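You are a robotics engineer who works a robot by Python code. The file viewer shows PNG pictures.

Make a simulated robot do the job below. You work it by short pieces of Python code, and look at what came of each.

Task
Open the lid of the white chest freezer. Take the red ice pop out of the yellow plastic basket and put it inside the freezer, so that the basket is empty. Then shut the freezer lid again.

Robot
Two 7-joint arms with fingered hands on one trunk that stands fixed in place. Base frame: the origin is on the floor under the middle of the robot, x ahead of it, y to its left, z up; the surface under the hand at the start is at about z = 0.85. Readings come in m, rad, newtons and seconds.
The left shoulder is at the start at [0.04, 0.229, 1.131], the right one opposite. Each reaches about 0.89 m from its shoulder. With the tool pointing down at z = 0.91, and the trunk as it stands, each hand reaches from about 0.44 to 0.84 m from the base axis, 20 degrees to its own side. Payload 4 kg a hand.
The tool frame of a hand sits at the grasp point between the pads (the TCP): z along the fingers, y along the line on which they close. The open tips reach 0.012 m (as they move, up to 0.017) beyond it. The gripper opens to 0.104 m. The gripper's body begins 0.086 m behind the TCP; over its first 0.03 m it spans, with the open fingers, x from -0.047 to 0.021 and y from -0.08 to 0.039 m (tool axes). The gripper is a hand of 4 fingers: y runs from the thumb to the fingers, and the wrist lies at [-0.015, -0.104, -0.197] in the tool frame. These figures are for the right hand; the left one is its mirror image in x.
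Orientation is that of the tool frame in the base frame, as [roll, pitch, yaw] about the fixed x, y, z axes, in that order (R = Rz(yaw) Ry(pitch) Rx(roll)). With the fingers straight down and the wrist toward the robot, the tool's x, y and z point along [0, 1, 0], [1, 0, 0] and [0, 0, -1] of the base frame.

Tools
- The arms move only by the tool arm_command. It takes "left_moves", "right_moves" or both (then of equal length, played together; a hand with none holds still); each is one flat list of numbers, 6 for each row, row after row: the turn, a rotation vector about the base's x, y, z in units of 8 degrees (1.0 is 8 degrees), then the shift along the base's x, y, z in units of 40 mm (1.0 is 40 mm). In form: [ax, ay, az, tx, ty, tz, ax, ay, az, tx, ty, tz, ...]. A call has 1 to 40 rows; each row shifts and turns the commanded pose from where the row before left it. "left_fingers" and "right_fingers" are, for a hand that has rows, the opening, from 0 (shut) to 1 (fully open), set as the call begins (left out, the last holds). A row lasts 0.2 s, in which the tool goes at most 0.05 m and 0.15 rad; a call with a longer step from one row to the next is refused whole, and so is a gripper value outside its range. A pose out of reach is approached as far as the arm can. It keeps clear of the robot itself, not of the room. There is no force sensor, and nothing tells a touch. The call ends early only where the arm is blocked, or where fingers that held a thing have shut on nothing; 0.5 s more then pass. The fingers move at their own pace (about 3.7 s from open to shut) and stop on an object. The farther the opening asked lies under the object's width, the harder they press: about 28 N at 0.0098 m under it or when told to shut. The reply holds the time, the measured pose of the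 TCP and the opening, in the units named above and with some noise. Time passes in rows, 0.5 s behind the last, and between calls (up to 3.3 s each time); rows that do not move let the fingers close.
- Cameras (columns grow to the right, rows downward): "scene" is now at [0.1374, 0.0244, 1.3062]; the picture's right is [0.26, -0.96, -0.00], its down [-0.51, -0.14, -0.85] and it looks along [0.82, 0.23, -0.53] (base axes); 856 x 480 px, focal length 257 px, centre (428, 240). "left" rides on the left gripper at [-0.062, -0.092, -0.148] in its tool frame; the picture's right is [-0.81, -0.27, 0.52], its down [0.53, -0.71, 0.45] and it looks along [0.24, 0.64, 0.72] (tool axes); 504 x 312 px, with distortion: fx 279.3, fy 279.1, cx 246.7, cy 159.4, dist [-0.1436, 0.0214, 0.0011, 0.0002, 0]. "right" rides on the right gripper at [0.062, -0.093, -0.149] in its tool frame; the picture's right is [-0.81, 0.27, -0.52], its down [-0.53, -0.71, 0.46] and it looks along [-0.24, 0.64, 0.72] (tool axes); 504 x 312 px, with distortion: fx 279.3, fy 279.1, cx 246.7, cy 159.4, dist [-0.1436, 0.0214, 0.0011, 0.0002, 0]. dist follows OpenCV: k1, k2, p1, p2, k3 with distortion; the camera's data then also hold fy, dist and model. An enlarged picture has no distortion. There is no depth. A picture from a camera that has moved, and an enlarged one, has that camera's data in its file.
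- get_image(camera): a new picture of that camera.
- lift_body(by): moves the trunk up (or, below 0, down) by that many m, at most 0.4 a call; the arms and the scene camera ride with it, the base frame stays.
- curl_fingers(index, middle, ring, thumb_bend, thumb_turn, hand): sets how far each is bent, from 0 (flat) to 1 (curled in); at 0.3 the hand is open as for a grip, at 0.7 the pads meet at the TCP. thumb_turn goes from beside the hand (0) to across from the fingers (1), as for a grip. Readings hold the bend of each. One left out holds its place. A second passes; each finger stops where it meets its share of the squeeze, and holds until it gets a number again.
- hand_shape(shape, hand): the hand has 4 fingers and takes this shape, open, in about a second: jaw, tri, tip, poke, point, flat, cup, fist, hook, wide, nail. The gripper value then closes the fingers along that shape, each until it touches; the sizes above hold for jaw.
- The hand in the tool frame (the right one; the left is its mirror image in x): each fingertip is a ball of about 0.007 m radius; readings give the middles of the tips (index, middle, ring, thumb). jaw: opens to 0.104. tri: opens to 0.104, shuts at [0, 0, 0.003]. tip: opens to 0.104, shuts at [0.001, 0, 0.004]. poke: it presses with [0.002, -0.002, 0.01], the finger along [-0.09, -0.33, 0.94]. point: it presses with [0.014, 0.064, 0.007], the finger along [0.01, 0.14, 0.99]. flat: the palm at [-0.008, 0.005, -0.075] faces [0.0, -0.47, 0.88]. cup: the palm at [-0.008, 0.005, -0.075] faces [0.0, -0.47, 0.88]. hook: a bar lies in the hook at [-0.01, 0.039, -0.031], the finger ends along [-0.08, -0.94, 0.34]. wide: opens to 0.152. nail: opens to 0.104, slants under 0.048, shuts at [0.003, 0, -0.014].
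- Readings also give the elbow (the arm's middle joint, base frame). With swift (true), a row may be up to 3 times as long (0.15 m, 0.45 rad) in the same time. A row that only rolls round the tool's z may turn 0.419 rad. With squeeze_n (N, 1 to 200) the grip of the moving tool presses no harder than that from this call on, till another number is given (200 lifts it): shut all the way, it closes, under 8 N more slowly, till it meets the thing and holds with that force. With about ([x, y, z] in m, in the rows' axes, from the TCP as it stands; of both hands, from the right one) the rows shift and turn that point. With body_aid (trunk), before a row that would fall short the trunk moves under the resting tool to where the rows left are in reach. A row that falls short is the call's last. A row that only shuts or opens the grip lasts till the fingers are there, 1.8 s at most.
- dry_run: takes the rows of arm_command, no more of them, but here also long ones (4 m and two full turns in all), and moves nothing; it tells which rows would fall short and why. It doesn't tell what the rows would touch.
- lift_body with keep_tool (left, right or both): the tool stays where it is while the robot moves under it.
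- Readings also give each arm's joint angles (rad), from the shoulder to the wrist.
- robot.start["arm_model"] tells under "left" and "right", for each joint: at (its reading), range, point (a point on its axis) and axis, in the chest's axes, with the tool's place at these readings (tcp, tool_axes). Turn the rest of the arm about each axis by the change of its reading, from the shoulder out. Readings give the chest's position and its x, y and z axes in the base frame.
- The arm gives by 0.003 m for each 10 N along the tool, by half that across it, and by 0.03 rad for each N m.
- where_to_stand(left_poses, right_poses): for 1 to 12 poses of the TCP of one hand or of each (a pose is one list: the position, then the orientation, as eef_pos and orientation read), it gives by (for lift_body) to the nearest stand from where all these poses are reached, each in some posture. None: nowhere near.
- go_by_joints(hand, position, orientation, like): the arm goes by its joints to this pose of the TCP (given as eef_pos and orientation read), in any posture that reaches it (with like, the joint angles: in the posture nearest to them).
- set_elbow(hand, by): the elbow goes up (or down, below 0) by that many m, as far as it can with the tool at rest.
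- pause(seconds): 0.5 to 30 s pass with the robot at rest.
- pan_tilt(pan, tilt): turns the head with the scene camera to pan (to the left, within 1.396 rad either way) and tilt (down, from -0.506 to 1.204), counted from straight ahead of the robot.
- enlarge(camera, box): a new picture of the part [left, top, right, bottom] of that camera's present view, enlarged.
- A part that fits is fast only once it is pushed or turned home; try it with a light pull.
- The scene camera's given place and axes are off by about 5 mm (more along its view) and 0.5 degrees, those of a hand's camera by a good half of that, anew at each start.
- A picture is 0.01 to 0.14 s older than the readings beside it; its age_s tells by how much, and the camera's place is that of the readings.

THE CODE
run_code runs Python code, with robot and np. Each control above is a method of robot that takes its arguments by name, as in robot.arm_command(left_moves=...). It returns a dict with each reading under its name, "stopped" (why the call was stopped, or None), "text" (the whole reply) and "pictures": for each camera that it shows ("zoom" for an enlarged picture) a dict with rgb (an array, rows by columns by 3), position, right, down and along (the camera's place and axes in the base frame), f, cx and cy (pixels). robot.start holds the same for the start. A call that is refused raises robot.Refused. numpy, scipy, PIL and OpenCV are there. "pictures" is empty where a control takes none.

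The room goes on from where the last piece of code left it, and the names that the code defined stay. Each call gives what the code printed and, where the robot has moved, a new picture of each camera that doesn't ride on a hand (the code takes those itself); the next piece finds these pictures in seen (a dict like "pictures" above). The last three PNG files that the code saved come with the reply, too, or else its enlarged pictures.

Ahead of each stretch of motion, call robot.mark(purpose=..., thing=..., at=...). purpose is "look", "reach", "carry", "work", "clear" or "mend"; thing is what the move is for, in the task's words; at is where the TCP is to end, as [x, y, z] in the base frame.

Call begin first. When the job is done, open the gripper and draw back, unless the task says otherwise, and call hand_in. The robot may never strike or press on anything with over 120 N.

Request:
begin()

```text
The code runs in /workdir/runs/start0.
t: 0.0
left_eef_pos: [0.4592, 0.2511, 1.4782]
left_orientation: [-3.141, 0.0, 1.572]
left_finger_gap: 0.1038
left_shape: jaw
left_bend: [0.3, 0.3, 0.3, 0.3, 0.97]
left_fingertips: [[-0.0051, 0.0578, 0.0031], [0.0111, 0.0591, 0.0046], [0.0273, 0.0604, 0.0002], [-0.0006, -0.06, 0.0024]]
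left_joint angles: [2.578, 0.469, -1.388, 0.874, 1.599, -2.032, 0.442]
left_elbow: [0.2063, 0.3574, 1.4062]
right_eef_pos: [0.5083, -0.1238, 1.4522]
right_orientation: [3.141, 0.003, 1.571]
right_finger_gap: 0.1038
right_shape: jaw
right_bend: [0.3, 0.3, 0.3, 0.3, 0.97]
right_fingertips: [[0.0058, 0.0585, 0.0028], [-0.0115, 0.0587, 0.0038], [-0.0282, 0.0581, -0.0003], [-0.0001, -0.0597, 0.0022]]
right_joint angles: [2.534, 0.236, -1.494, 0.798, -1.457, 1.883, -2.55]
right_elbow: [0.2302, -0.2793, 1.4126]
trunk travel left (down, up): [-0.336, 0.171]
chest position: [0.0151, 0.0014, 1.1305]
chest axes: [[0.9999, 0.0, -0.0135], [0.0, 1.0, 0.0], [0.0135, 0.0, 0.9999]]
head pan, tilt: [0.265, 0.543]
at 0 s; pictures: scene
```

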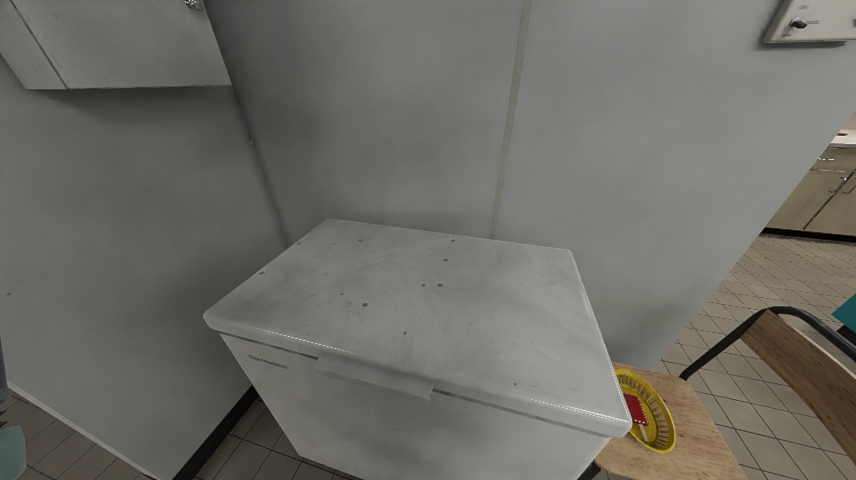

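```python
import numpy as np, cv2
from PIL import Image
s=robot.start
for k,v in s.items():
    if k not in('pictures','text'): print(k,v)
for k,v in s['pictures']['scene'].items():
    if k!='rgb': print(k,v)
r=robot.enlarge(camera='scene',box=[180,190,700,480])
z1=r['pictures']['zoom']
print({k:v for k,v in z1.items() if k!='rgb'}, z1['rgb'].shape)
Image.fromarray(z1['rgb']).save('a.png')
pl=robot.get_image(camera='left')['pictures']['left'];pr=robot.get_image(camera='right')['pictures']['right']
Image.fromarray(pl['rgb']).resize((1008,624)).save('b.png');Image.fromarray(pr['rgb']).resize((1008,624)).save('c.png')
print({k:v for k,v in pl.items() if k!='rgb'})
print({k:v for k,v in pr.items() if k!='rgb'})
```

```text
stopped None
t 0.0
left_eef_pos [0.4592, 0.2511, 1.4782]
left_orientation [-3.141, 0.0, 1.572]
left_finger_gap 0.1038
left_shape jaw
left_bend [0.3, 0.3, 0.3, 0.3, 0.97]
left_fingertips [[-0.0051, 0.0578, 0.0031], [0.0111, 0.0591, 0.0046], [0.0273, 0.0604, 0.0002], [-0.0006, -0.06, 0.0024]]
left_joint angles [2.578, 0.469, -1.388, 0.874, 1.599, -2.032, 0.442]
left_elbow [0.2063, 0.3574, 1.4062]
right_eef_pos [0.5083, -0.1238, 1.4522]
right_orientation [3.141, 0.003, 1.571]
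right_finger_gap 0.1038
right_shape jaw
right_bend [0.3, 0.3, 0.3, 0.3, 0.97]
right_fingertips [[0.0058, 0.0585, 0.0028], [-0.0115, 0.0587, 0.0038], [-0.0282, 0.0581, -0.0003], [-0.0001, -0.0597, 0.0022]]
right_joint angles [2.534, 0.236, -1.494, 0.798, -1.457, 1.883, -2.55]
right_elbow [0.2302, -0.2793, 1.4126]
trunk travel left (down, up) [-0.336, 0.171]
chest position [0.0151, 0.0014, 1.1305]
chest axes [[0.9999, 0.0, -0.0135], [0.0, 1.0, 0.0], [0.0135, 0.0, 0.9999]]
head pan, tilt [0.265, 0.543]
arm_model {'left': {'at': [2.57872, 0.46949, -1.38736, 0.87441, 1.59855, -2.03139, 0.44174], 'range': [[-1.15192, 2.96706], [-0.40143, 2.56563], [-2.56563, 2.56563], [0.03491, 2.51327], [-2.86234, 2.86234], [-2.00713, 2.00713], [-3.00197, 3.00197]], 'point': [[0.0247, 0.1579, 0.0007], [0.0247, 0.2289, 0.0007], [0.0729, 0.2757, 0.0793], [0.1875, 0.3581, 0.2772], [0.233, 0.3472, 0.3717], [0.3097, 0.2651, 0.5544], [0.3439, 0.2652, 0.5114]], 'axis': [[0.0, -1.0, 0.0], [-0.8528, 0.0, 0.5222], [-0.4656, -0.4525, -0.7606], [0.8816, -0.1627, -0.443], [-0.3575, 0.3825, -0.852], [-0.3323, -0.9047, -0.2667], [-0.6228, -0.0018, 0.7824]], 'slides': [False, False, False, False, False, False, False], 'tcp': [0.4193, 0.2504, 0.36], 'tool_axes': [[-0.0023, 1.0, 0.0005], [0.9996, 0.0023, 0.0266], [0.0266, 0.0005, -0.9996]]}, 'right': {'at': [2.53457, 0.23579, -1.49435, 0.79692, -1.45805, 1.88286, -2.55028], 'range': [[-1.15192, 2.96706], [-0.40143, 2.56563], [-2.56563, 2.56563], [0.03491, 2.51327], [-2.86234, 2.86234], [-2.00713, 2.00713], [-3.00197, 3.00197]], 'point': [[0.0247, -0.1579, 0.0007], [0.0247, -0.2289, 0.0007], [0.0809, -0.2531, 0.084], [0.2141, -0.2799, 0.2856], [0.2677, -0.2521, 0.372], [0.3596, -0.1384, 0.529], [0.3938, -0.1385, 0.486]], 'axis': [[0.0, -1.0, 0.0], [0.829, 0.0,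 -0.5593], [0.5438, -0.2336, 0.806], [-0.8365, -0.0743, 0.5429], [0.428, 0.5301, 0.732], [-0.4341, 0.831, -0.3479], [0.623, -0.0021, -0.7822]], 'slides': [False, False, False, False, False, False, False], 'tcp': [0.4693, -0.1238, 0.3346], 'tool_axes': [[0.0023, 1.0, -0.0008], [0.9996, -0.0023, 0.0268], [0.0268, -0.0009, -0.9996]]}}
position [0.1374 0.0244 1.3062]
right [ 0.2628 -0.9648 -0.0035]
down [-0.5103 -0.1359 -0.8492]
along [ 0.8189  0.225  -0.528 ]
f 257.4
cx 428.0
cy 240.0
age_s 0.026
{'position': array([0.1374, 0.0244, 1.3062]), 'right': array([ 0.2628, -0.9648, -0.0035]), 'down': array([-0.5103, -0.1359, -0.8492]), 'along': array([ 0.8189,  0.225 , -0.528 ]), 'f': 423.7, 'cx': 408.2, 'cy': 84.9, 'age_s': 0.026} (480, 856, 3)
{'position': array([0.3666, 0.1883, 1.6273]), 'right': array([-0.2741, -0.8104, -0.5177]), 'down': array([-0.7139,  0.5322, -0.4552]), 'along': array([ 0.6444,  0.2448, -0.7244]), 'f': 279.3, 'cx': 246.7, 'cy': 159.4, 'fy': 279.1, 'dist': array([-0.1436,  0.0214,  0.0011,  0.0002,  0.    ]), 'model': 'radial', 'age_s': 0.054}
{'position': array([ 0.4169, -0.061 ,  1.5995]), 'right': array([ 0.2741, -0.8106,  0.5175]), 'down': array([-0.7148, -0.5317, -0.4543]), 'along': array([ 0.6433, -0.2454, -0.7252]), 'f': 279.3, 'cx': 246.7, 'cy': 159.4, 'fy': 279.1, 'dist': array([-0.1436,  0.0214,  0.0011,  0.0002,  0.    ]), 'model': 'radial', 'age_s': 0.037}
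at 0 s; pictures: a.png, b.png, c.png
```

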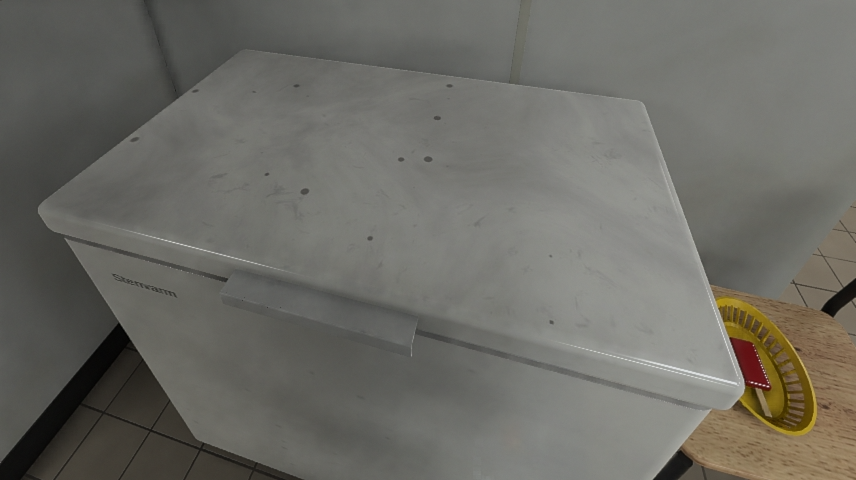

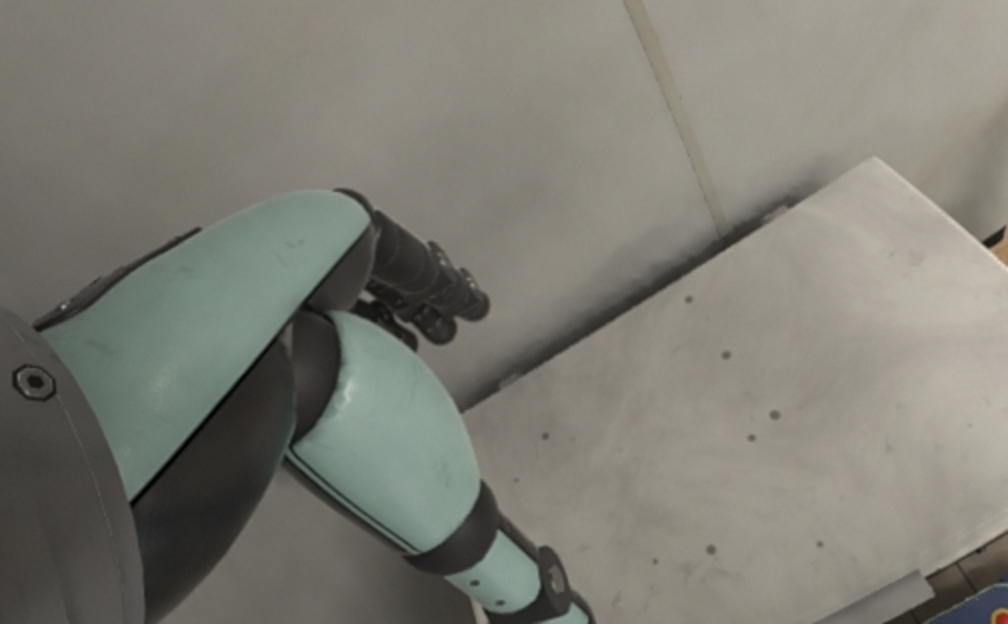

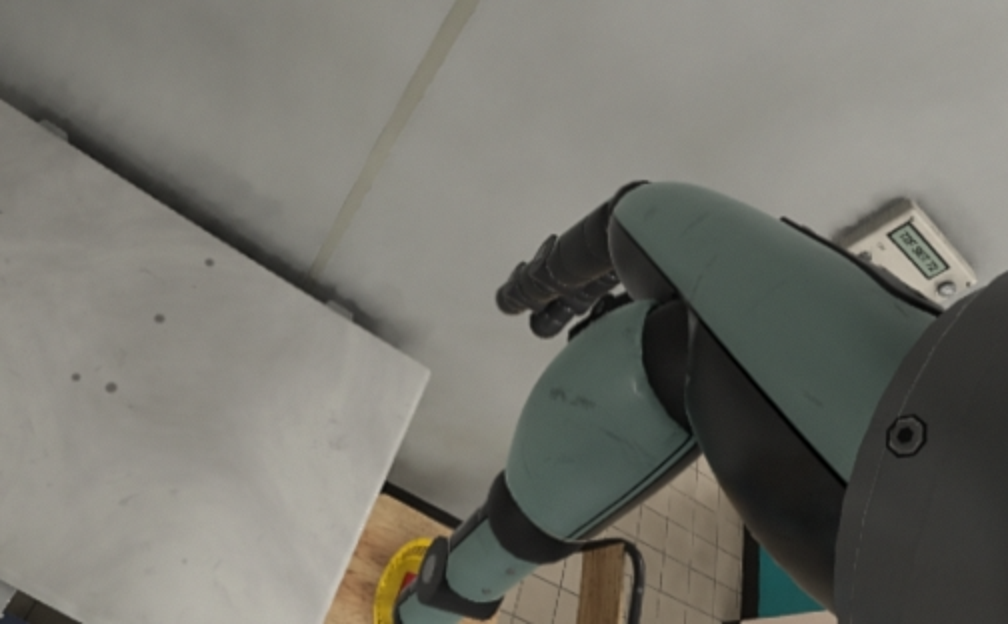

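```python
from scipy.spatial.transform import Rotation as Rot
np.set_printoptions(precision=4,suppress=True)
def ray(p,u,v):
    if 'dist' in p and p.get('dist') is not None:
        K=np.array([[p['f'],0,p['cx']],[0,p.get('fy',p['f']),p['cy']],[0,0,1]])
        x,y=cv2.undistortPointsIter(np.array([[[u,v]]],float),K,np.array(p['dist']),None,None,(3,100,1e-9))[0,0]
    else:
        x=(u-p['cx'])/p['f'];y=(v-p['cy'])/p['f']
    d=np.array(p['along'])+x*np.array(p['right'])+y*np.array(p['down'])
    return np.array(p['position']),d/np.linalg.norm(d)
def tri(*rs):
    A=np.zeros((3,3));b=np.zeros(3)
    for o,d in rs:
        M=np.eye(3)-np.outer(d,d);A+=M;b+=M@o
    X=np.linalg.solve(A,b)
    return X,[float(np.linalg.norm(np.cross(X-o,d)).round(4)) for o,d in rs]
def onz(p,u,v,z):
    o,d=ray(p,u,v);return o+d*(z-o[2])/d[2]
def onx(p,u,v,x):
    o,d=ray(p,u,v);return o+d*(x-o[0])/d[0]
def proj(p,X):
    d=np.array(X)-np.array(p['position']);z=d@p['along'];x=d@p['right']/z;y=d@p['down']/z
    if p.get('dist') is not None:
        k1,k2,p1,p2,k3=p['dist'];r2=x*x+y*y;k=1+k1*r2+k2*r2*r2
        x,y=x*k+2*p1*x*y+p2*(r2+2*x*x),y*k+p1*(r2+2*y*y)+2*p2*x*y
    return np.array([p['cx']+p['f']*x,p['cy']+p.get('fy',p['f'])*y])
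Z=[(450,86),(437,118),(428,159),(401,159),(644,101),(305,191),(370,238),(296,86),(267,174)]
L=[(688,299),(726,355),(774,415),(751,438),(876,156),(711,550),(819,544),(545,436),(655,561)]
Rr=[(209,262),(159,318),(111,387),(76,377),(430,371)]
for i in range(len(Z)):
    rs=[ray(z1,*Z[i]),ray(pl,L[i][0]/2,L[i][1]/2)]
    if i<5:
        rs.append(ray(pr,Rr[i][0]/2,Rr[i][1]/2)); print('  LR',tri(*rs[1:]))
    print(tri(*rs))
z2=robot.enlarge(camera='scene',box=[295,330,455,420])['pictures']['zoom']
z3=robot.enlarge(camera='scene',box=[560,350,760,480])['pictures']['zoom']
z4=robot.enlarge(camera='left',box=[380,235,504,312])['pictures']['zoom']
for n,z in zip('abc',(z2,z3,z4)): Image.fromarray(z['rgb']).save(n+'.png'); print(z['rgb'].shape)
```

```text
LR (array([0.878 , 0.1332, 0.8333]), [0.0009, 0.0009])
(array([0.872 , 0.134 , 0.8433]), [0.0033, 0.0012, 0.0032])
  LR (array([0.7586, 0.1345, 0.8333]), [0.0014, 0.0014])
(array([0.7529, 0.1354, 0.8459]), [0.0041, 0.0019, 0.0041])
  LR (array([0.6439, 0.1261, 0.8299]), [0.0014, 0.0014])
(array([0.6388, 0.1265, 0.8471]), [0.0038, 0.0023, 0.0045])
  LR (array([0.6325, 0.1694, 0.8271]), [0.0013, 0.0013])
(array([0.6269, 0.1684, 0.8475]), [0.0036, 0.0027, 0.0048])
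  LR (array([ 0.9161, -0.2481,  0.8367]), [0.0031, 0.0031])
(array([ 0.9094, -0.2408,  0.8473]), [0.0061, 0.004, 0.0052])
(array([0.5189, 0.2855, 0.855 ]), [0.0016, 0.0016])
(array([0.4659, 0.1666, 0.8568]), [0.0007, 0.0007])
(array([0.7874, 0.4417, 0.8463]), [0.0001, 0.0001])
(array([0.5387, 0.3593, 0.8516]), [0.0014, 0.0014])
(480, 856, 3)
(480, 856, 3)
(313, 504, 3)
at 0 s; pictures: a.png, b.png, c.png
```

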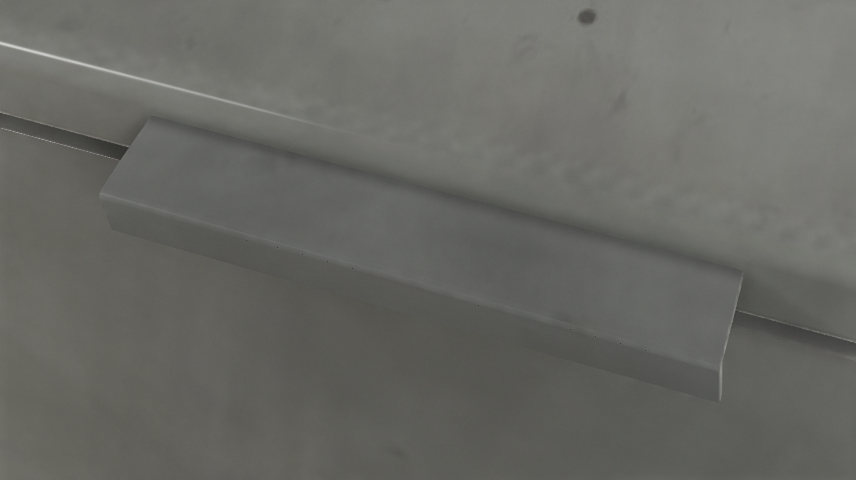

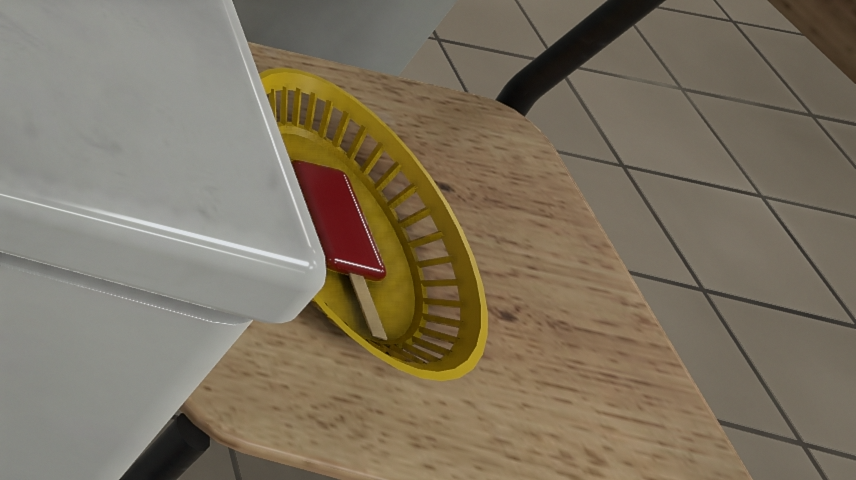

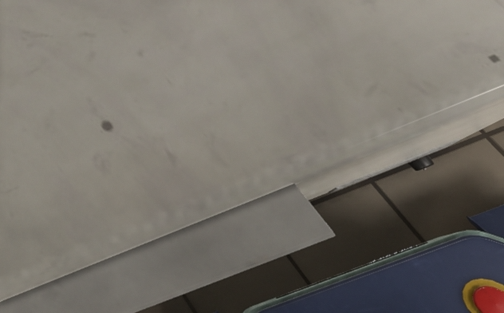

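```python
for n,uv in dict(BL=(243,49),BR=(644,101),FL=(38,208),FR=(744,388)).items(): print(n,onz(z1,*uv,0.85))
print('h back right',tri(ray(z2,742,271),ray(z4,294,184)))
print('h front right',tri(ray(z2,720,367),ray(z4,334,235)))
print('spot',tri(ray(z2,587,17),ray(z4,107,126)))
for zz in (0.82,0.83):
  print(zz,[onz(z2,*uv,zz) for uv in [(150,118),(742,271),(101,193),(720,367)]])
X=onz(z2,720,367,0.825);print(X,onx(z2,720,401,X[0]))
X=onz(z2,742,271,0.825);print(X,onx(z2,739,311,X[0]),onx(z2,850,341,X[0]),onx(z2,850,356,X[0]+.008))
print('pop')
for zz in (0.45,0.48,0.5): print(zz,[onz(z3,*uv,zz) for uv in [(345,170),(385,277),(327,268),(381,337),(280,68),(450,379)]])
print('floor',onz(z1,203,442,0.0),onz(z1,203,442,0.03))
z5=robot.enlarge(camera='right',box=[150,225,290,312])['pictures']['zoom']
z6=robot.enlarge(camera='left',box=[340,60,480,147])['pictures']['zoom']
z7=robot.enlarge(camera='right',box=[0,250,100,312])['pictures']['zoom']
for n,z in zip('abc',(z5,z6,z7)): Image.fromarray(z['rgb']).resize((1008,626)).save(n+'.png'); print(z['rgb'].shape)
```

```text
BL [0.8996 0.6391 0.85  ]
BR [ 0.9048 -0.2329  0.85  ]
FL [0.3981 0.6324 0.85  ]
FR [ 0.4028 -0.2308  0.85  ]
h back right (array([0.3918, 0.0848, 0.8431]), [0.0004, 0.0004])
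h front right (array([0.3595, 0.0845, 0.8431]), [0.001, 0.001])
spot (array([0.4652, 0.1662, 0.8572]), [0.0006, 0.0006])
0.82 [array([0.4027, 0.328 , 0.82  ]), array([0.4047, 0.0874, 0.82  ]), array([0.3705, 0.3271, 0.82  ]), array([0.3711, 0.0866, 0.82  ])]
0.83 [array([0.3973, 0.3218, 0.83  ]), array([0.3992, 0.0861, 0.83  ]), array([0.3657, 0.3208, 0.83  ]), array([0.3663, 0.0853, 0.83  ])]
[0.3687 0.086  0.825 ] [0.3687 0.086  0.8028]
[0.4019 0.0868 0.825 ] [0.4019 0.0877 0.7986] [0.4019 0.0468 0.7989] [0.4099 0.047  0.7734]
pop
0.45 [array([ 0.7297, -0.5019,  0.45  ]), array([ 0.6452, -0.4997,  0.45  ]), array([ 0.6404, -0.458 ,  0.45  ]), array([ 0.5986, -0.4794,  0.45  ]), array([ 0.8194, -0.48  ,  0.45  ]), array([ 0.582 , -0.5168,  0.45  ])]
0.48 [array([ 0.7089, -0.4835,  0.48  ]), array([ 0.6274, -0.4813,  0.48  ]), array([ 0.6228, -0.4411,  0.48  ]), array([ 0.5824, -0.4618,  0.48  ]), array([ 0.7955, -0.4623,  0.48  ]), array([ 0.5664, -0.4978,  0.48  ])]
0.5 [array([ 0.6951, -0.4712,  0.5   ]), array([ 0.6156, -0.4691,  0.5   ]), array([ 0.6111, -0.4299,  0.5   ]), array([ 0.5716, -0.45  ,  0.5   ]), array([ 0.7796, -0.4505,  0.5   ]), array([ 0.556 , -0.4852,  0.5   ])]
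floor [0.4125 0.632  0.    ] [0.4061 0.618  0.03  ]
(313, 504, 3)
(313, 504, 3)
(313, 504, 3)
at 0 s; pictures: a.png, b.png, c.png
```

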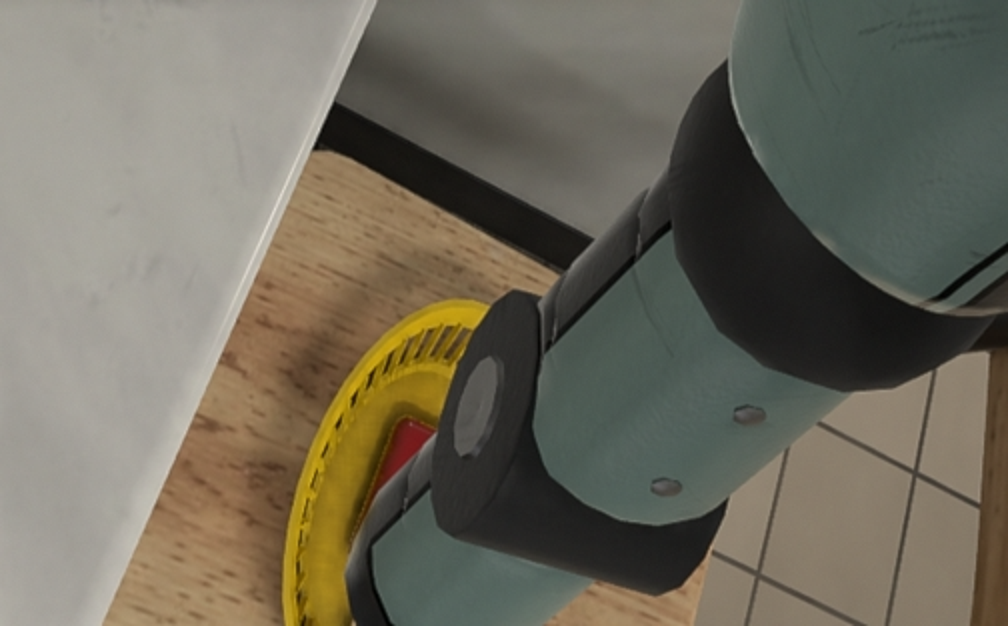

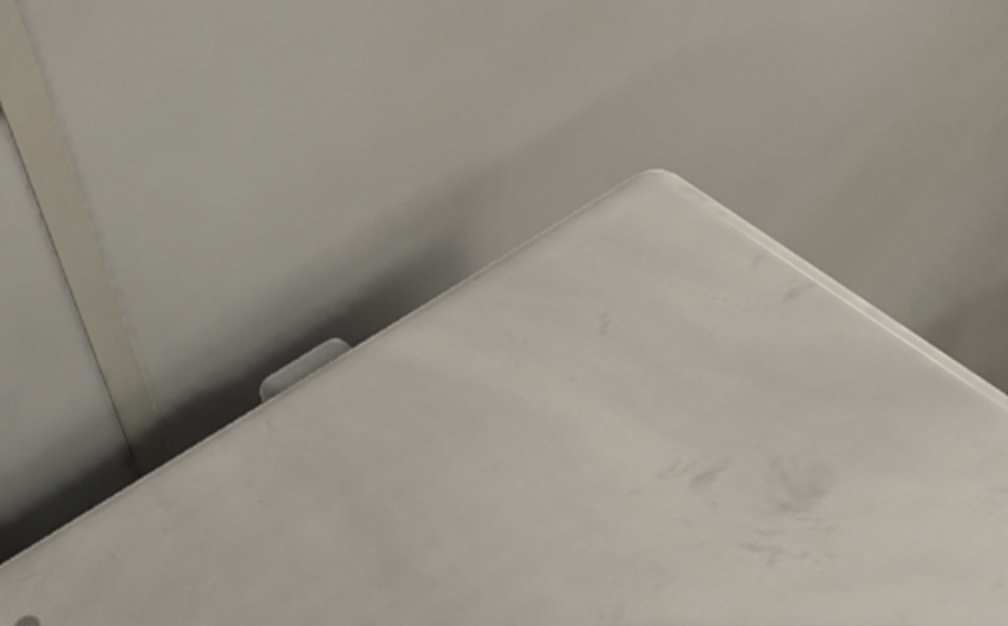

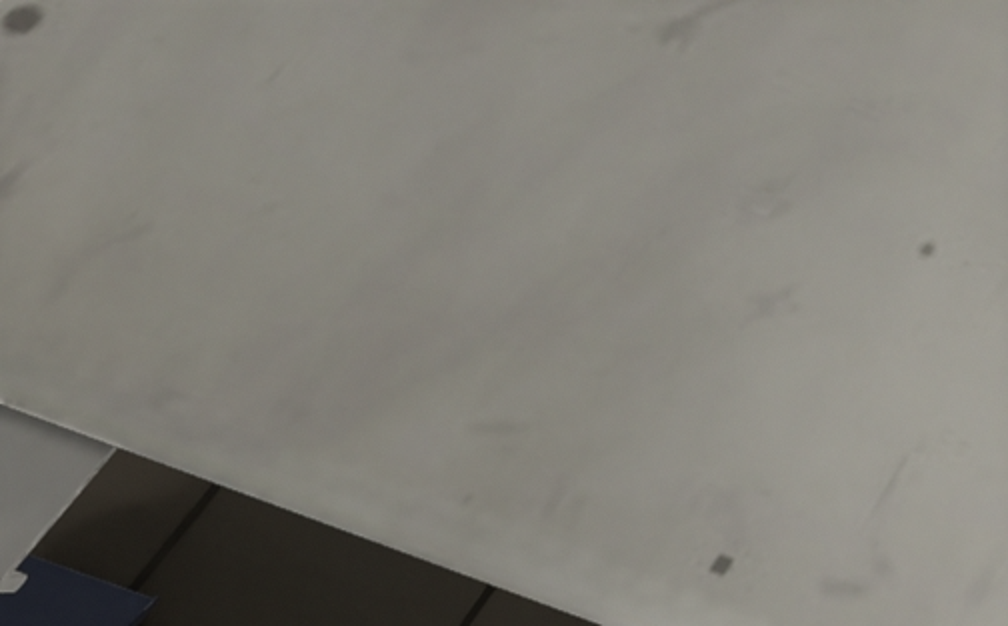

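```python
from scipy.interpolate import CubicSpline, PchipInterpolator
from scipy.spatial.transform import RotationSpline, Slerp
R0=np.array([[0,1,0],[1,0,0],[0,0,-1.]]).T
def Ry(d): return Rot.from_euler('y',d,degrees=True).as_matrix()
def Rz(d): return Rot.from_euler('z',d,degrees=True).as_matrix()
def Rx(d): return Rot.from_euler('x',d,degrees=True).as_matrix()
def Rp(pitch): return Ry(pitch-90)@R0   # tool z 'pitch' deg below horizontal, thumb under
def eul(R): return Rot.from_matrix(R).as_euler('xyz')
last=dict(robot.start)
def pose(h,r=None):
    r=r or last
    return np.array(r[h+'_eef_pos']),Rot.from_euler('xyz',r[h+'_orientation']).as_matrix()
def path(wps,v=0.04,w=0.12,n=None,ease=True):
    P=np.array([p for p,_ in wps]);Rs=Rot.from_matrix([R for _,R in wps])
    d=[max(np.linalg.norm(P[i+1]-P[i])/v,(Rs[i+1]*Rs[i].inv()).magnitude()/w,1e-3) for i in range(len(P)-1)]
    t=np.r_[0,np.cumsum(d)]
    fp=PchipInterpolator(t,P)
    rv=(Rs*Rs[0].inv()).as_rotvec(); fr_=PchipInterpolator(t,rv); fr=lambda x:Rot.from_rotvec(fr_(x))*Rs[0]
    tt=np.linspace(0,t[-1],600);pp=fp(tt);rr=fr(tt)
    ds=np.maximum(np.linalg.norm(np.diff(pp,axis=0),axis=1)/v,(rr[1:]*rr[:-1].inv()).magnitude()/w)+1e-9
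    S=np.r_[0,np.cumsum(ds)]
    if n is None: n=int(np.ceil(S[-1]+(2 if ease else 0)))
    wgt=np.array([min(1,(i+1)/3,(n-i)/3) if ease else 1 for i in range(n)])
    ti=np.interp(np.r_[0,np.cumsum(wgt)]/wgt.sum()*S[-1],S,tt)
    return list(zip(fp(ti),fr(ti).as_matrix()))
def rows(ps):
    out=[]
    for (p0,Ra),(p1,Rb) in zip(ps[:-1],ps[1:]):
        out+=list(Rot.from_matrix(Rb@Ra.T).as_rotvec()/np.radians(8))+list((p1-p0)/0.04)
    return [round(float(x),5) for x in out]
H=np.array([0.915,0,0.81])
def arc(p,th,H_=None):
    H_=H if H_ is None else H_
    return H_+Ry(th)@(np.array(p)-H_)
A=np.array
yh=0.24
wp=[pose('left'),(A([0.50,yh,1.15]),Rp(55)),(A([0.40,yh,0.97]),Rp(30)),(A([0.335,yh,0.88]),Rp(17)),(A([0.33,yh,0.825]),Rp(12))]
ps=path(wp);print(len(ps))
r=robot.dry_run(left_moves=rows(ps));print(r['text']);print(r.keys())
g=A([0.375,yh,0.825])
ps2=wp+[(g,Rp(12))]+[(arc(g,t),Rp(12+t*0.65)) for t in range(5,86,5)]
r=robot.dry_run(left_moves=rows(ps2));print(r['text'])
Rg=np.array([[1,0,0],[0,-1,0],[0,0,-1.]]).T
for tilt in (0,10,20,30):
    print(tilt,robot.where_to_stand(right_poses=[[0.68,-0.475,0.465]+list(map(float,eul(Ry(-tilt)@Rg)))])['text'])
# wall
print(onz(z5,330/2,147/2,0),onz(z5,560/2,272/2,0))
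```

```text
21
left hand would fall short: row 11, 12, 13, 14, 15, 16, 17, 18, 19, 20 (row 11: joint 4 at its end (1 is at the shoulder); short by 0.034 m and 0.07 rad; the last pose is in reach with the trunk moved by -0.05 m; with body_aid the robot looks for a place from which the rows are in reach)
left fingertips at the last pose, as now bent (base frame): [[0.343, 0.234, 0.881], [0.344, 0.251, 0.882], [0.34, 0.268, 0.884], [0.318, 0.239, 0.767]]
dict_keys(['stopped', 'text', 'left hand would fall short', 'left fingertips at the last pose, as now bent (base frame)', 'pictures'])
left hand would fall short: row 2, 3, 4, 5, 6, 7, 8, 9, 10, 11, 12, 21, 22 (row 2: joint 4 at its end (1 is at the shoulder); short by 0.186 m and 0.401 rad; no clear posture reaches the last pose from here; with body_aid the robot looks for a place from which the rows are in reach)
left fingertips at the last pose, as now bent (base frame): [[0.935, 0.234, 1.369], [0.937, 0.251, 1.368], [0.936, 0.268, 1.372], [0.827, 0.239, 1.324]]
0 by: None
10 by: None
20 by: -0.3
30 by: -0.3
[ 1.0105 -0.4772  0.    ] [ 1.0075 -0.7305 -0.    ]
at 0 s; pictures: scene
```

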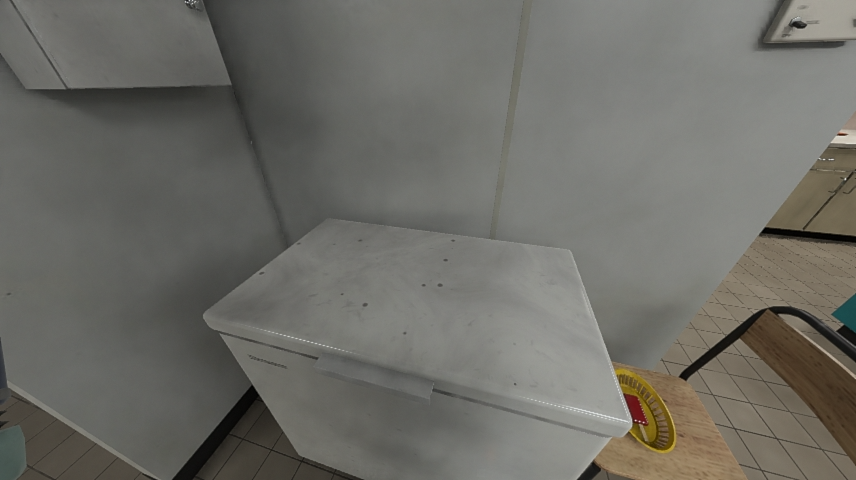

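```python
from scipy.optimize import least_squares
AM=robot.start['arm_model']
def fk(h,q,cp=None,ca=None):
    m=AM[h];R=np.eye(3);t=np.zeros(3);pts=[]
    for i in range(7):
        p=A(m['point'][i]);a=A(m['axis'][i]);a=a/np.linalg.norm(a)
        pts.append(R@p+t)
        Ri=cv2.Rodrigues(a*(q[i]-m['at'][i]))[0]
        t=R@(p-Ri@p)+t;R=R@Ri
    P=R@A(m['tcp'])+t;T=R@A(m['tool_axes']).T
    cp=A(last['chest position']) if cp is None else cp
    ca=A(last['chest axes']).T if ca is None else ca
    return cp+ca@P,ca@T,A([cp+ca@x for x in pts])
def ik(h,p,R,q0,cp=None,wq=0.01):
    lo,hi=A(AM[h]['range']).T
    def f(q):
        P,T,_=fk(h,q,cp);return np.r_[P-p,0.3*cv2.Rodrigues(T@R.T)[0].ravel(),wq*(q-q0)]
    s=least_squares(f,np.clip(q0,lo+1e-3,hi-1e-3),bounds=(lo,hi))
    return s.x,np.linalg.norm(s.fun[:6])
for h in('left','right'):
    P,T,pts=fk(h,last[h+'_joint angles']);print(P,last[h+'_eef_pos'],eul(T));print(pts)
q=A(last['left_joint angles'])
for e in (0.035,0.3,0.5,1,2,2.3,2.513):
    q[3]=e;pts=fk('left',q)[2];print(e,np.linalg.norm(pts[5]-pts[1]))
```

```text
[0.4395 0.2517 1.4844] [0.4592, 0.2511, 1.4782] [ 3.1303 -0.0007  1.5735]
[[0.0398 0.1593 1.1309]
 [0.0398 0.2303 1.1309]
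 [0.0891 0.2771 1.2088]
 [0.2066 0.3593 1.4051]
 [0.2534 0.3484 1.4989]
 [0.3328 0.2663 1.6804]
 [0.3664 0.2664 1.6369]]
[ 0.4888 -0.1221  1.4584] [0.5083, -0.1238, 1.4522] [3.1294 0.0008 1.5697]
[[ 0.0398 -0.1565  1.1309]
 [ 0.0398 -0.2275  1.1309]
 [ 0.0972 -0.2517  1.2134]
 [ 0.2332 -0.2786  1.4131]
 [ 0.288  -0.2507  1.4987]
 [ 0.3819 -0.1368  1.6543]
 [ 0.4155 -0.1369  1.6109]]
0.035 0.6609521808022782
0.3 0.6616825825528612
0.5 0.654561058629075
1 0.6085201422915506
2 0.4085214942443591
2.3 0.32621212732433547
2.513 0.2633517352776344
at 0 s; pictures: none, as the robot has not moved
```

```python
r=robot.get_image(camera='scene');print(r['text']);print({k:v for k,v in r['pictures']['scene'].items() if k!='rgb'})
def show(h,ps,q=None,cp=None,every=1):
    q=A(last[h+'_joint angles']) if q is None else q
    for i,(p,R) in enumerate(ps):
        q,e=ik(h,p,R,q,cp);pts=fk(h,q,cp)[2]
        if i%every==0 or i==len(ps)-1: print(i,p.round(3),q.round(2),'err %.3f'%e,'el',pts[3].round(2),'wr',pts[5].round(2),'d %.2f'%np.linalg.norm(pts[5]-pts[1]))
    return q
wp=[pose('left'),(A([0.53,yh,1.15]),Rp(65)),(A([0.51,yh,0.98]),Rp(38)),(A([0.43,yh,0.945]),Rp(15)),(A([0.34,yh,0.91]),Rp(10)),(A([0.33,yh,0.825]),Rp(10))]
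ps=path(wp);print(len(ps))
q=show('left',ps)
r=robot.dry_run(left_moves=rows(ps));print(r['text'])
```

```text
taken
{'position': array([0.1374, 0.0244, 1.3062]), 'right': array([ 0.2628, -0.9648, -0.0035]), 'down': array([-0.5103, -0.1359, -0.8492]), 'along': array([ 0.8189,  0.225 , -0.528 ]), 'f': 257.4, 'cx': 428.0, 'cy': 240.0, 'age_s': 0.026}
25
0 [0.459 0.251 1.478] [ 2.55  0.44 -1.4   0.82  1.58 -2.01  0.4 ] err 0.000 el [0.22 0.35 1.4 ] wr [0.35 0.27 1.68] d 0.63
1 [0.464 0.25  1.466] [ 2.53  0.48 -1.4   0.89  1.59 -1.99  0.44] err 0.000 el [0.22 0.36 1.4 ] wr [0.36 0.27 1.66] d 0.62
2 [0.474 0.249 1.443] [ 2.48  0.54 -1.39  1.03  1.6  -1.95  0.52] err 0.000 el [0.23 0.38 1.38] wr [0.37 0.26 1.64] d 0.60
3 [0.487 0.247 1.407] [ 2.42  0.63 -1.39  1.22  1.6  -1.88  0.61] err 0.000 el [0.23 0.41 1.36] wr [0.37 0.26 1.6 ] d 0.58
4 [0.499 0.246 1.37 ] [ 2.36  0.71 -1.39  1.39  1.58 -1.8   0.69] err 0.000 el [0.23 0.43 1.33] wr [0.38 0.26 1.56] d 0.55
5 [0.509 0.244 1.333] [ 2.3   0.79 -1.4   1.55  1.54 -1.71  0.76] err 0.000 el [0.23 0.45 1.31] wr [0.38 0.26 1.52] d 0.51
6 [0.517 0.243 1.295] [ 2.24  0.86 -1.41  1.71  1.47 -1.63  0.84] err 0.000 el [0.23 0.47 1.29] wr [0.38 0.26 1.47] d 0.48
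7 [0.523 0.241 1.257] [ 2.18  0.93 -1.43  1.86  1.39 -1.54  0.92] err 0.000 el [0.23 0.49 1.27] wr [0.37 0.26 1.42] d 0.44
8 [0.527 0.241 1.219] [ 2.12  1.   -1.45  2.    1.28 -1.45  1.  ] err 0.000 el [0.22 0.5  1.24] wr [0.37 0.26 1.38] d 0.41
9 [0.529 0.24  1.181] [ 2.05  1.06 -1.49  2.13  1.13 -1.38  1.1 ] err 0.000 el [0.21 0.52 1.22] wr [0.36 0.26 1.33] d 0.38
10 [0.53  0.24  1.142] [ 1.97  1.12 -1.53  2.24  0.95 -1.32  1.2 ] err 0.000 el [0.2  0.53 1.2 ] wr [0.35 0.26 1.27] d 0.34
11 [0.529 0.24  1.104] [ 1.87  1.17 -1.58  2.34  0.73 -1.27  1.31] err 0.000 el [0.2  0.53 1.18] wr [0.34 0.26 1.22] d 0.31
12 [0.526 0.24  1.066] [ 1.75  1.2  -1.63  2.42  0.46 -1.24  1.44] err 0.000 el [0.19 0.54 1.16] wr [0.33 0.26 1.17] d 0.29
13 [0.521 0.24  1.027] [ 1.61  1.22 -1.71  2.47  0.12 -1.24  1.58] err 0.000 el [0.19 0.54 1.13] wr [0.31 0.26 1.11] d 0.28
14 [0.515 0.24  0.994] [ 1.46  1.22 -1.78  2.48 -0.23 -1.28  1.71] err 0.000 el [0.18 0.54 1.11] wr [0.3  0.25 1.05] d 0.27
15 [0.506 0.24  0.975] [ 1.35  1.21 -1.85  2.47 -0.52 -1.33  1.81] err 0.000 el [0.18 0.54 1.09] wr [0.29 0.25 1.01] d 0.28
16 [0.491 0.24  0.965] [ 1.26  1.2  -1.9   2.46 -0.77 -1.41  1.89] err 0.000 el [0.18 0.54 1.07] wr [0.27 0.26 0.97] d 0.28
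17 [0.469 0.24  0.958] [ 1.17  1.19 -1.96  2.44 -1.01 -1.51  1.94] err 0.000 el [0.18 0.54 1.06] wr [0.25 0.26 0.94] d 0.29
18 [0.438 0.24  0.948] [ 1.07  1.16 -2.02  2.42 -1.25 -1.63  1.96] err 0.000 el [0.17 0.54 1.04] wr [0.22 0.26 0.9 ] d 0.29
19 [0.401 0.24  0.936] [ 0.98  1.15 -2.08  2.42 -1.42 -1.73  1.95] err 0.000 el [0.17 0.53 1.03] wr [0.19 0.26 0.88] d 0.29
20 [0.364 0.24  0.926] [ 0.89  1.14 -2.13  2.41 -1.57 -1.81  1.92] err 0.000 el [0.16 0.53 1.01] wr [0.15 0.26 0.86] d 0.29
21 [0.337 0.24  0.901] [ 0.8   1.1  -2.17  2.35 -1.68 -1.89  1.92] err 0.000 el [0.16 0.53 0.99] wr [0.13 0.26 0.83] d 0.31
22 [0.332 0.24  0.863] [ 0.74  1.03 -2.17  2.23 -1.69 -1.94  1.96] err 0.000 el [0.16 0.51 0.97] wr [0.12 0.26 0.79] d 0.35
23 [0.33  0.24  0.838] [ 0.71  0.99 -2.17  2.14 -1.68 -1.98  2.  ] err 0.000 el [0.16 0.5  0.96] wr [0.12 0.26 0.77] d 0.37
24 [0.33  0.24  0.825] [ 0.69  0.96 -2.17  2.1  -1.67 -1.99  2.03] err 0.000 el [0.17 0.5  0.95] wr [0.12 0.26 0.76] d 0.38
left hand would fall short: row 23, 24 (row 23: the arm would meet the robot's body; short by 0.007 m and 0.0 rad; the last pose is in reach with the trunk moved by -0.05 m; with body_aid the robot looks for a place from which the rows are in reach)
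left fingertips at the last pose, as now bent (base frame): [[0.341, 0.234, 0.881], [0.342, 0.251, 0.882], [0.338, 0.268, 0.884], [0.32, 0.239, 0.766]]
at 0 s; pictures: scene
```

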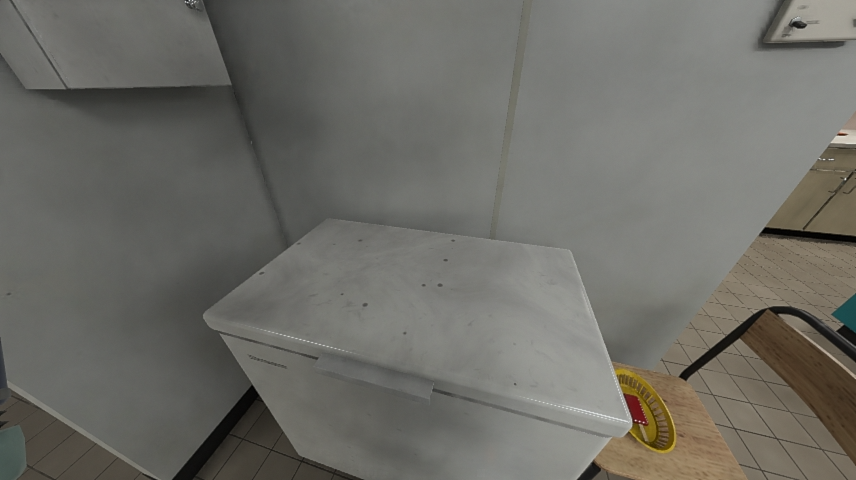

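```python
sc=robot.start['pictures']['scene']
for uv in [(10,392),(150,478),(258,397),(195,478)]: print(uv,onz(sc,*uv,0))
def Rh(pitch,yaw,th=0): return Ry(th)@Rz(yaw)@Rp(pitch)
yh=0.26
for yaw in(-10,-20):
    wp=[pose('left'),(A([0.53,yh,1.15]),Rh(65,yaw*.4)),(A([0.50,yh,0.98]),Rh(38,yaw*.8)),(A([0.42,yh+.005,0.945]),Rh(17,yaw)),(A([0.34,yh+.01,0.91]),Rh(10,yaw)),(A([0.33,yh+.015,0.825]),Rh(10,yaw))]
    ps=path(wp);print(len(ps))
    g=A([0.375,yh,0.825])
    ps2=ps+[(g,Rh(10,yaw))]+[(arc(g,t),Rh(10,yaw,t*0.7)) for t in range(7,85,7)]
    q=show('left',ps2,every=3)
    r=robot.dry_run(left_moves=rows(ps2));print(len(ps2)-1,r['text'])
```

```text
(10, 392) [0.2532 2.208  0.    ]
(150, 478) [0.2005 1.163  0.    ]
(258, 397) [0.5555 0.9998 0.    ]
(195, 478) [0.2463 0.9942 0.    ]
24
0 [0.459 0.251 1.478] [ 2.55  0.44 -1.4   0.82  1.58 -2.01  0.4 ] err 0.000 el [0.22 0.35 1.4 ] wr [0.35 0.27 1.68] d 0.63
3 [0.489 0.254 1.406] [ 2.42  0.64 -1.38  1.22  1.6  -1.87  0.58] err 0.000 el [0.23 0.41 1.35] wr [0.38 0.27 1.6 ] d 0.58
6 [0.518 0.258 1.292] [ 2.23  0.9  -1.4   1.71  1.48 -1.6   0.78] err 0.000 el [0.22 0.48 1.28] wr [0.38 0.28 1.47] d 0.48
9 [0.53  0.26  1.174] [ 2.02  1.14 -1.47  2.13  1.15 -1.29  0.99] err 0.000 el [0.19 0.53 1.21] wr [0.36 0.29 1.32] d 0.37
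12 [0.522 0.26  1.057] [ 1.69  1.34 -1.62  2.42  0.43 -1.01  1.35] err 0.000 el [0.15 0.56 1.14] wr [0.32 0.3  1.15] d 0.29
15 [0.49  0.26  0.971] [ 1.27  1.4  -1.81  2.45 -0.72 -1.03  1.95] err 0.000 el [0.12 0.57 1.1 ] wr [0.27 0.31 0.99] d 0.28
18 [0.403 0.266 0.939] [ 0.98  1.39 -2.02  2.4  -1.49 -1.42  2.23] err 0.000 el [0.11 0.56 1.07] wr [0.19 0.32 0.89] d 0.30
21 [0.332 0.273 0.864] [ 0.74  1.24 -2.14  2.19 -1.78 -1.75  2.26] err 0.000 el [0.12 0.55 1.02] wr [0.13 0.32 0.8 ] d 0.36
24 [0.375 0.26  0.825] [ 0.75  1.1  -2.09  2.02 -1.67 -1.75  2.31] err 0.000 el [0.15 0.53 0.99] wr [0.17 0.31 0.76] d 0.40
27 [0.416 0.26  1.018] [ 1.12  1.55 -1.83  2.51 -1.18 -1.09  2.24] err 0.037 el [0.07 0.57 1.11] wr [0.22 0.33 0.97] d 0.26
30 [0.524 0.26  1.182] [ 1.7   1.38 -1.36  2.4   0.48 -0.92  1.36] err 0.001 el [0.13 0.56 1.15] wr [0.31 0.31 1.22] d 0.30
33 [0.683 0.26  1.298] [ 1.95  0.86 -1.34  1.5   1.13 -0.98  0.73] err 0.000 el [0.27 0.47 1.23] wr [0.49 0.31 1.39] d 0.52
36 [0.873 0.26  1.349] [ 2.02  0.18 -1.22  0.18  1.38 -0.92  0.  ] err 0.083 el [0.35 0.27 1.29] wr [0.63 0.3  1.43] d 0.66
36 left hand would fall short: row 27, 28, 29, 30, 31, 32, 33, 34, 35, 36 (row 27: joint 4 at its end (1 is at the shoulder); short by 0.067 m and 0.087 rad; no clear posture reaches the last pose from here; with body_aid the robot looks for a place from which the rows are in reach)
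left fingertips at the last pose, as now bent (base frame): [[0.926, 0.251, 1.368], [0.929, 0.268, 1.365], [0.93, 0.285, 1.366], [0.817, 0.261, 1.325]]
24
0 [0.459 0.251 1.478] [ 2.55  0.44 -1.4   0.82  1.58 -2.01  0.4 ] err 0.000 el [0.22 0.35 1.4 ] wr [0.35 0.27 1.68] d 0.63
3 [0.489 0.254 1.405] [ 2.41  0.64 -1.38  1.22  1.6  -1.87  0.58] err 0.000 el [0.23 0.41 1.35] wr [0.38 0.27 1.6 ] d 0.58
6 [0.519 0.258 1.291] [ 2.22  0.91 -1.39  1.71  1.5  -1.58  0.74] err 0.000 el [0.22 0.48 1.28] wr [0.38 0.28 1.46] d 0.48
9 [0.53  0.26  1.173] [ 2.    1.17 -1.46  2.12  1.19 -1.23  0.91] err 0.000 el [0.19 0.54 1.2 ] wr [0.36 0.3  1.32] d 0.38
12 [0.522 0.26  1.055] [ 1.66  1.39 -1.6   2.39  0.48 -0.84  1.26] err 0.000 el [0.13 0.56 1.14] wr [0.33 0.32 1.15] d 0.30
15 [0.49  0.26  0.971] [ 1.25  1.48 -1.77  2.39 -0.85 -0.78  2.1 ] err 0.001 el [0.1  0.57 1.11] wr [0.28 0.34 0.99] d 0.30
18 [0.404 0.266 0.939] [ 0.99  1.48 -1.98  2.33 -1.64 -1.24  2.47] err 0.000 el [0.08 0.57 1.09] wr [0.2  0.35 0.89] d 0.32
21 [0.332 0.273 0.864] [ 0.77  1.32 -2.12  2.14 -1.88 -1.61  2.46] err 0.000 el [0.1  0.56 1.04] wr [0.14 0.36 0.8 ] d 0.37
24 [0.375 0.26  0.825] [ 0.77  1.17 -2.07  1.97 -1.79 -1.62  2.5 ] err 0.000 el [0.14 0.54 1.01] wr [0.18 0.35 0.76] d 0.42
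27 [0.416 0.26  1.018] [ 1.11  1.66 -1.77  2.51 -1.29 -0.89  2.47] err 0.016 el [0.04 0.58 1.13] wr [0.22 0.36 0.99] d 0.26
30 [0.524 0.26  1.182] [ 1.57  1.45 -1.25  2.34  0.56 -0.64  1.34] err 0.001 el [0.11 0.57 1.14] wr [0.32 0.35 1.22] d 0.32
33 [0.683 0.26  1.298] [ 1.87  0.89 -1.25  1.45  1.31 -0.88  0.6 ] err 0.001 el [0.27 0.48 1.21] wr [0.5  0.35 1.38] d 0.53
36 [0.873 0.26  1.349] [ 2.    0.22 -1.15  0.18  1.52 -0.92 -0.06] err 0.087 el [0.35 0.28 1.28] wr [0.63 0.33 1.42] d 0.66
36 left hand would fall short: row 27, 28, 29, 30, 31, 35, 36 (row 27: joint 4 at its end (1 is at the shoulder); short by 0.034 m and 0.052 rad; no clear posture reaches the last pose from here; with body_aid the robot looks for a place from which the rows are in reach)
left fingertips at the last pose, as now bent (base frame): [[0.925, 0.249, 1.369], [0.93, 0.265, 1.364], [0.932, 0.282, 1.363], [0.818, 0.262, 1.325]]
at 0 s; pictures: scene
```

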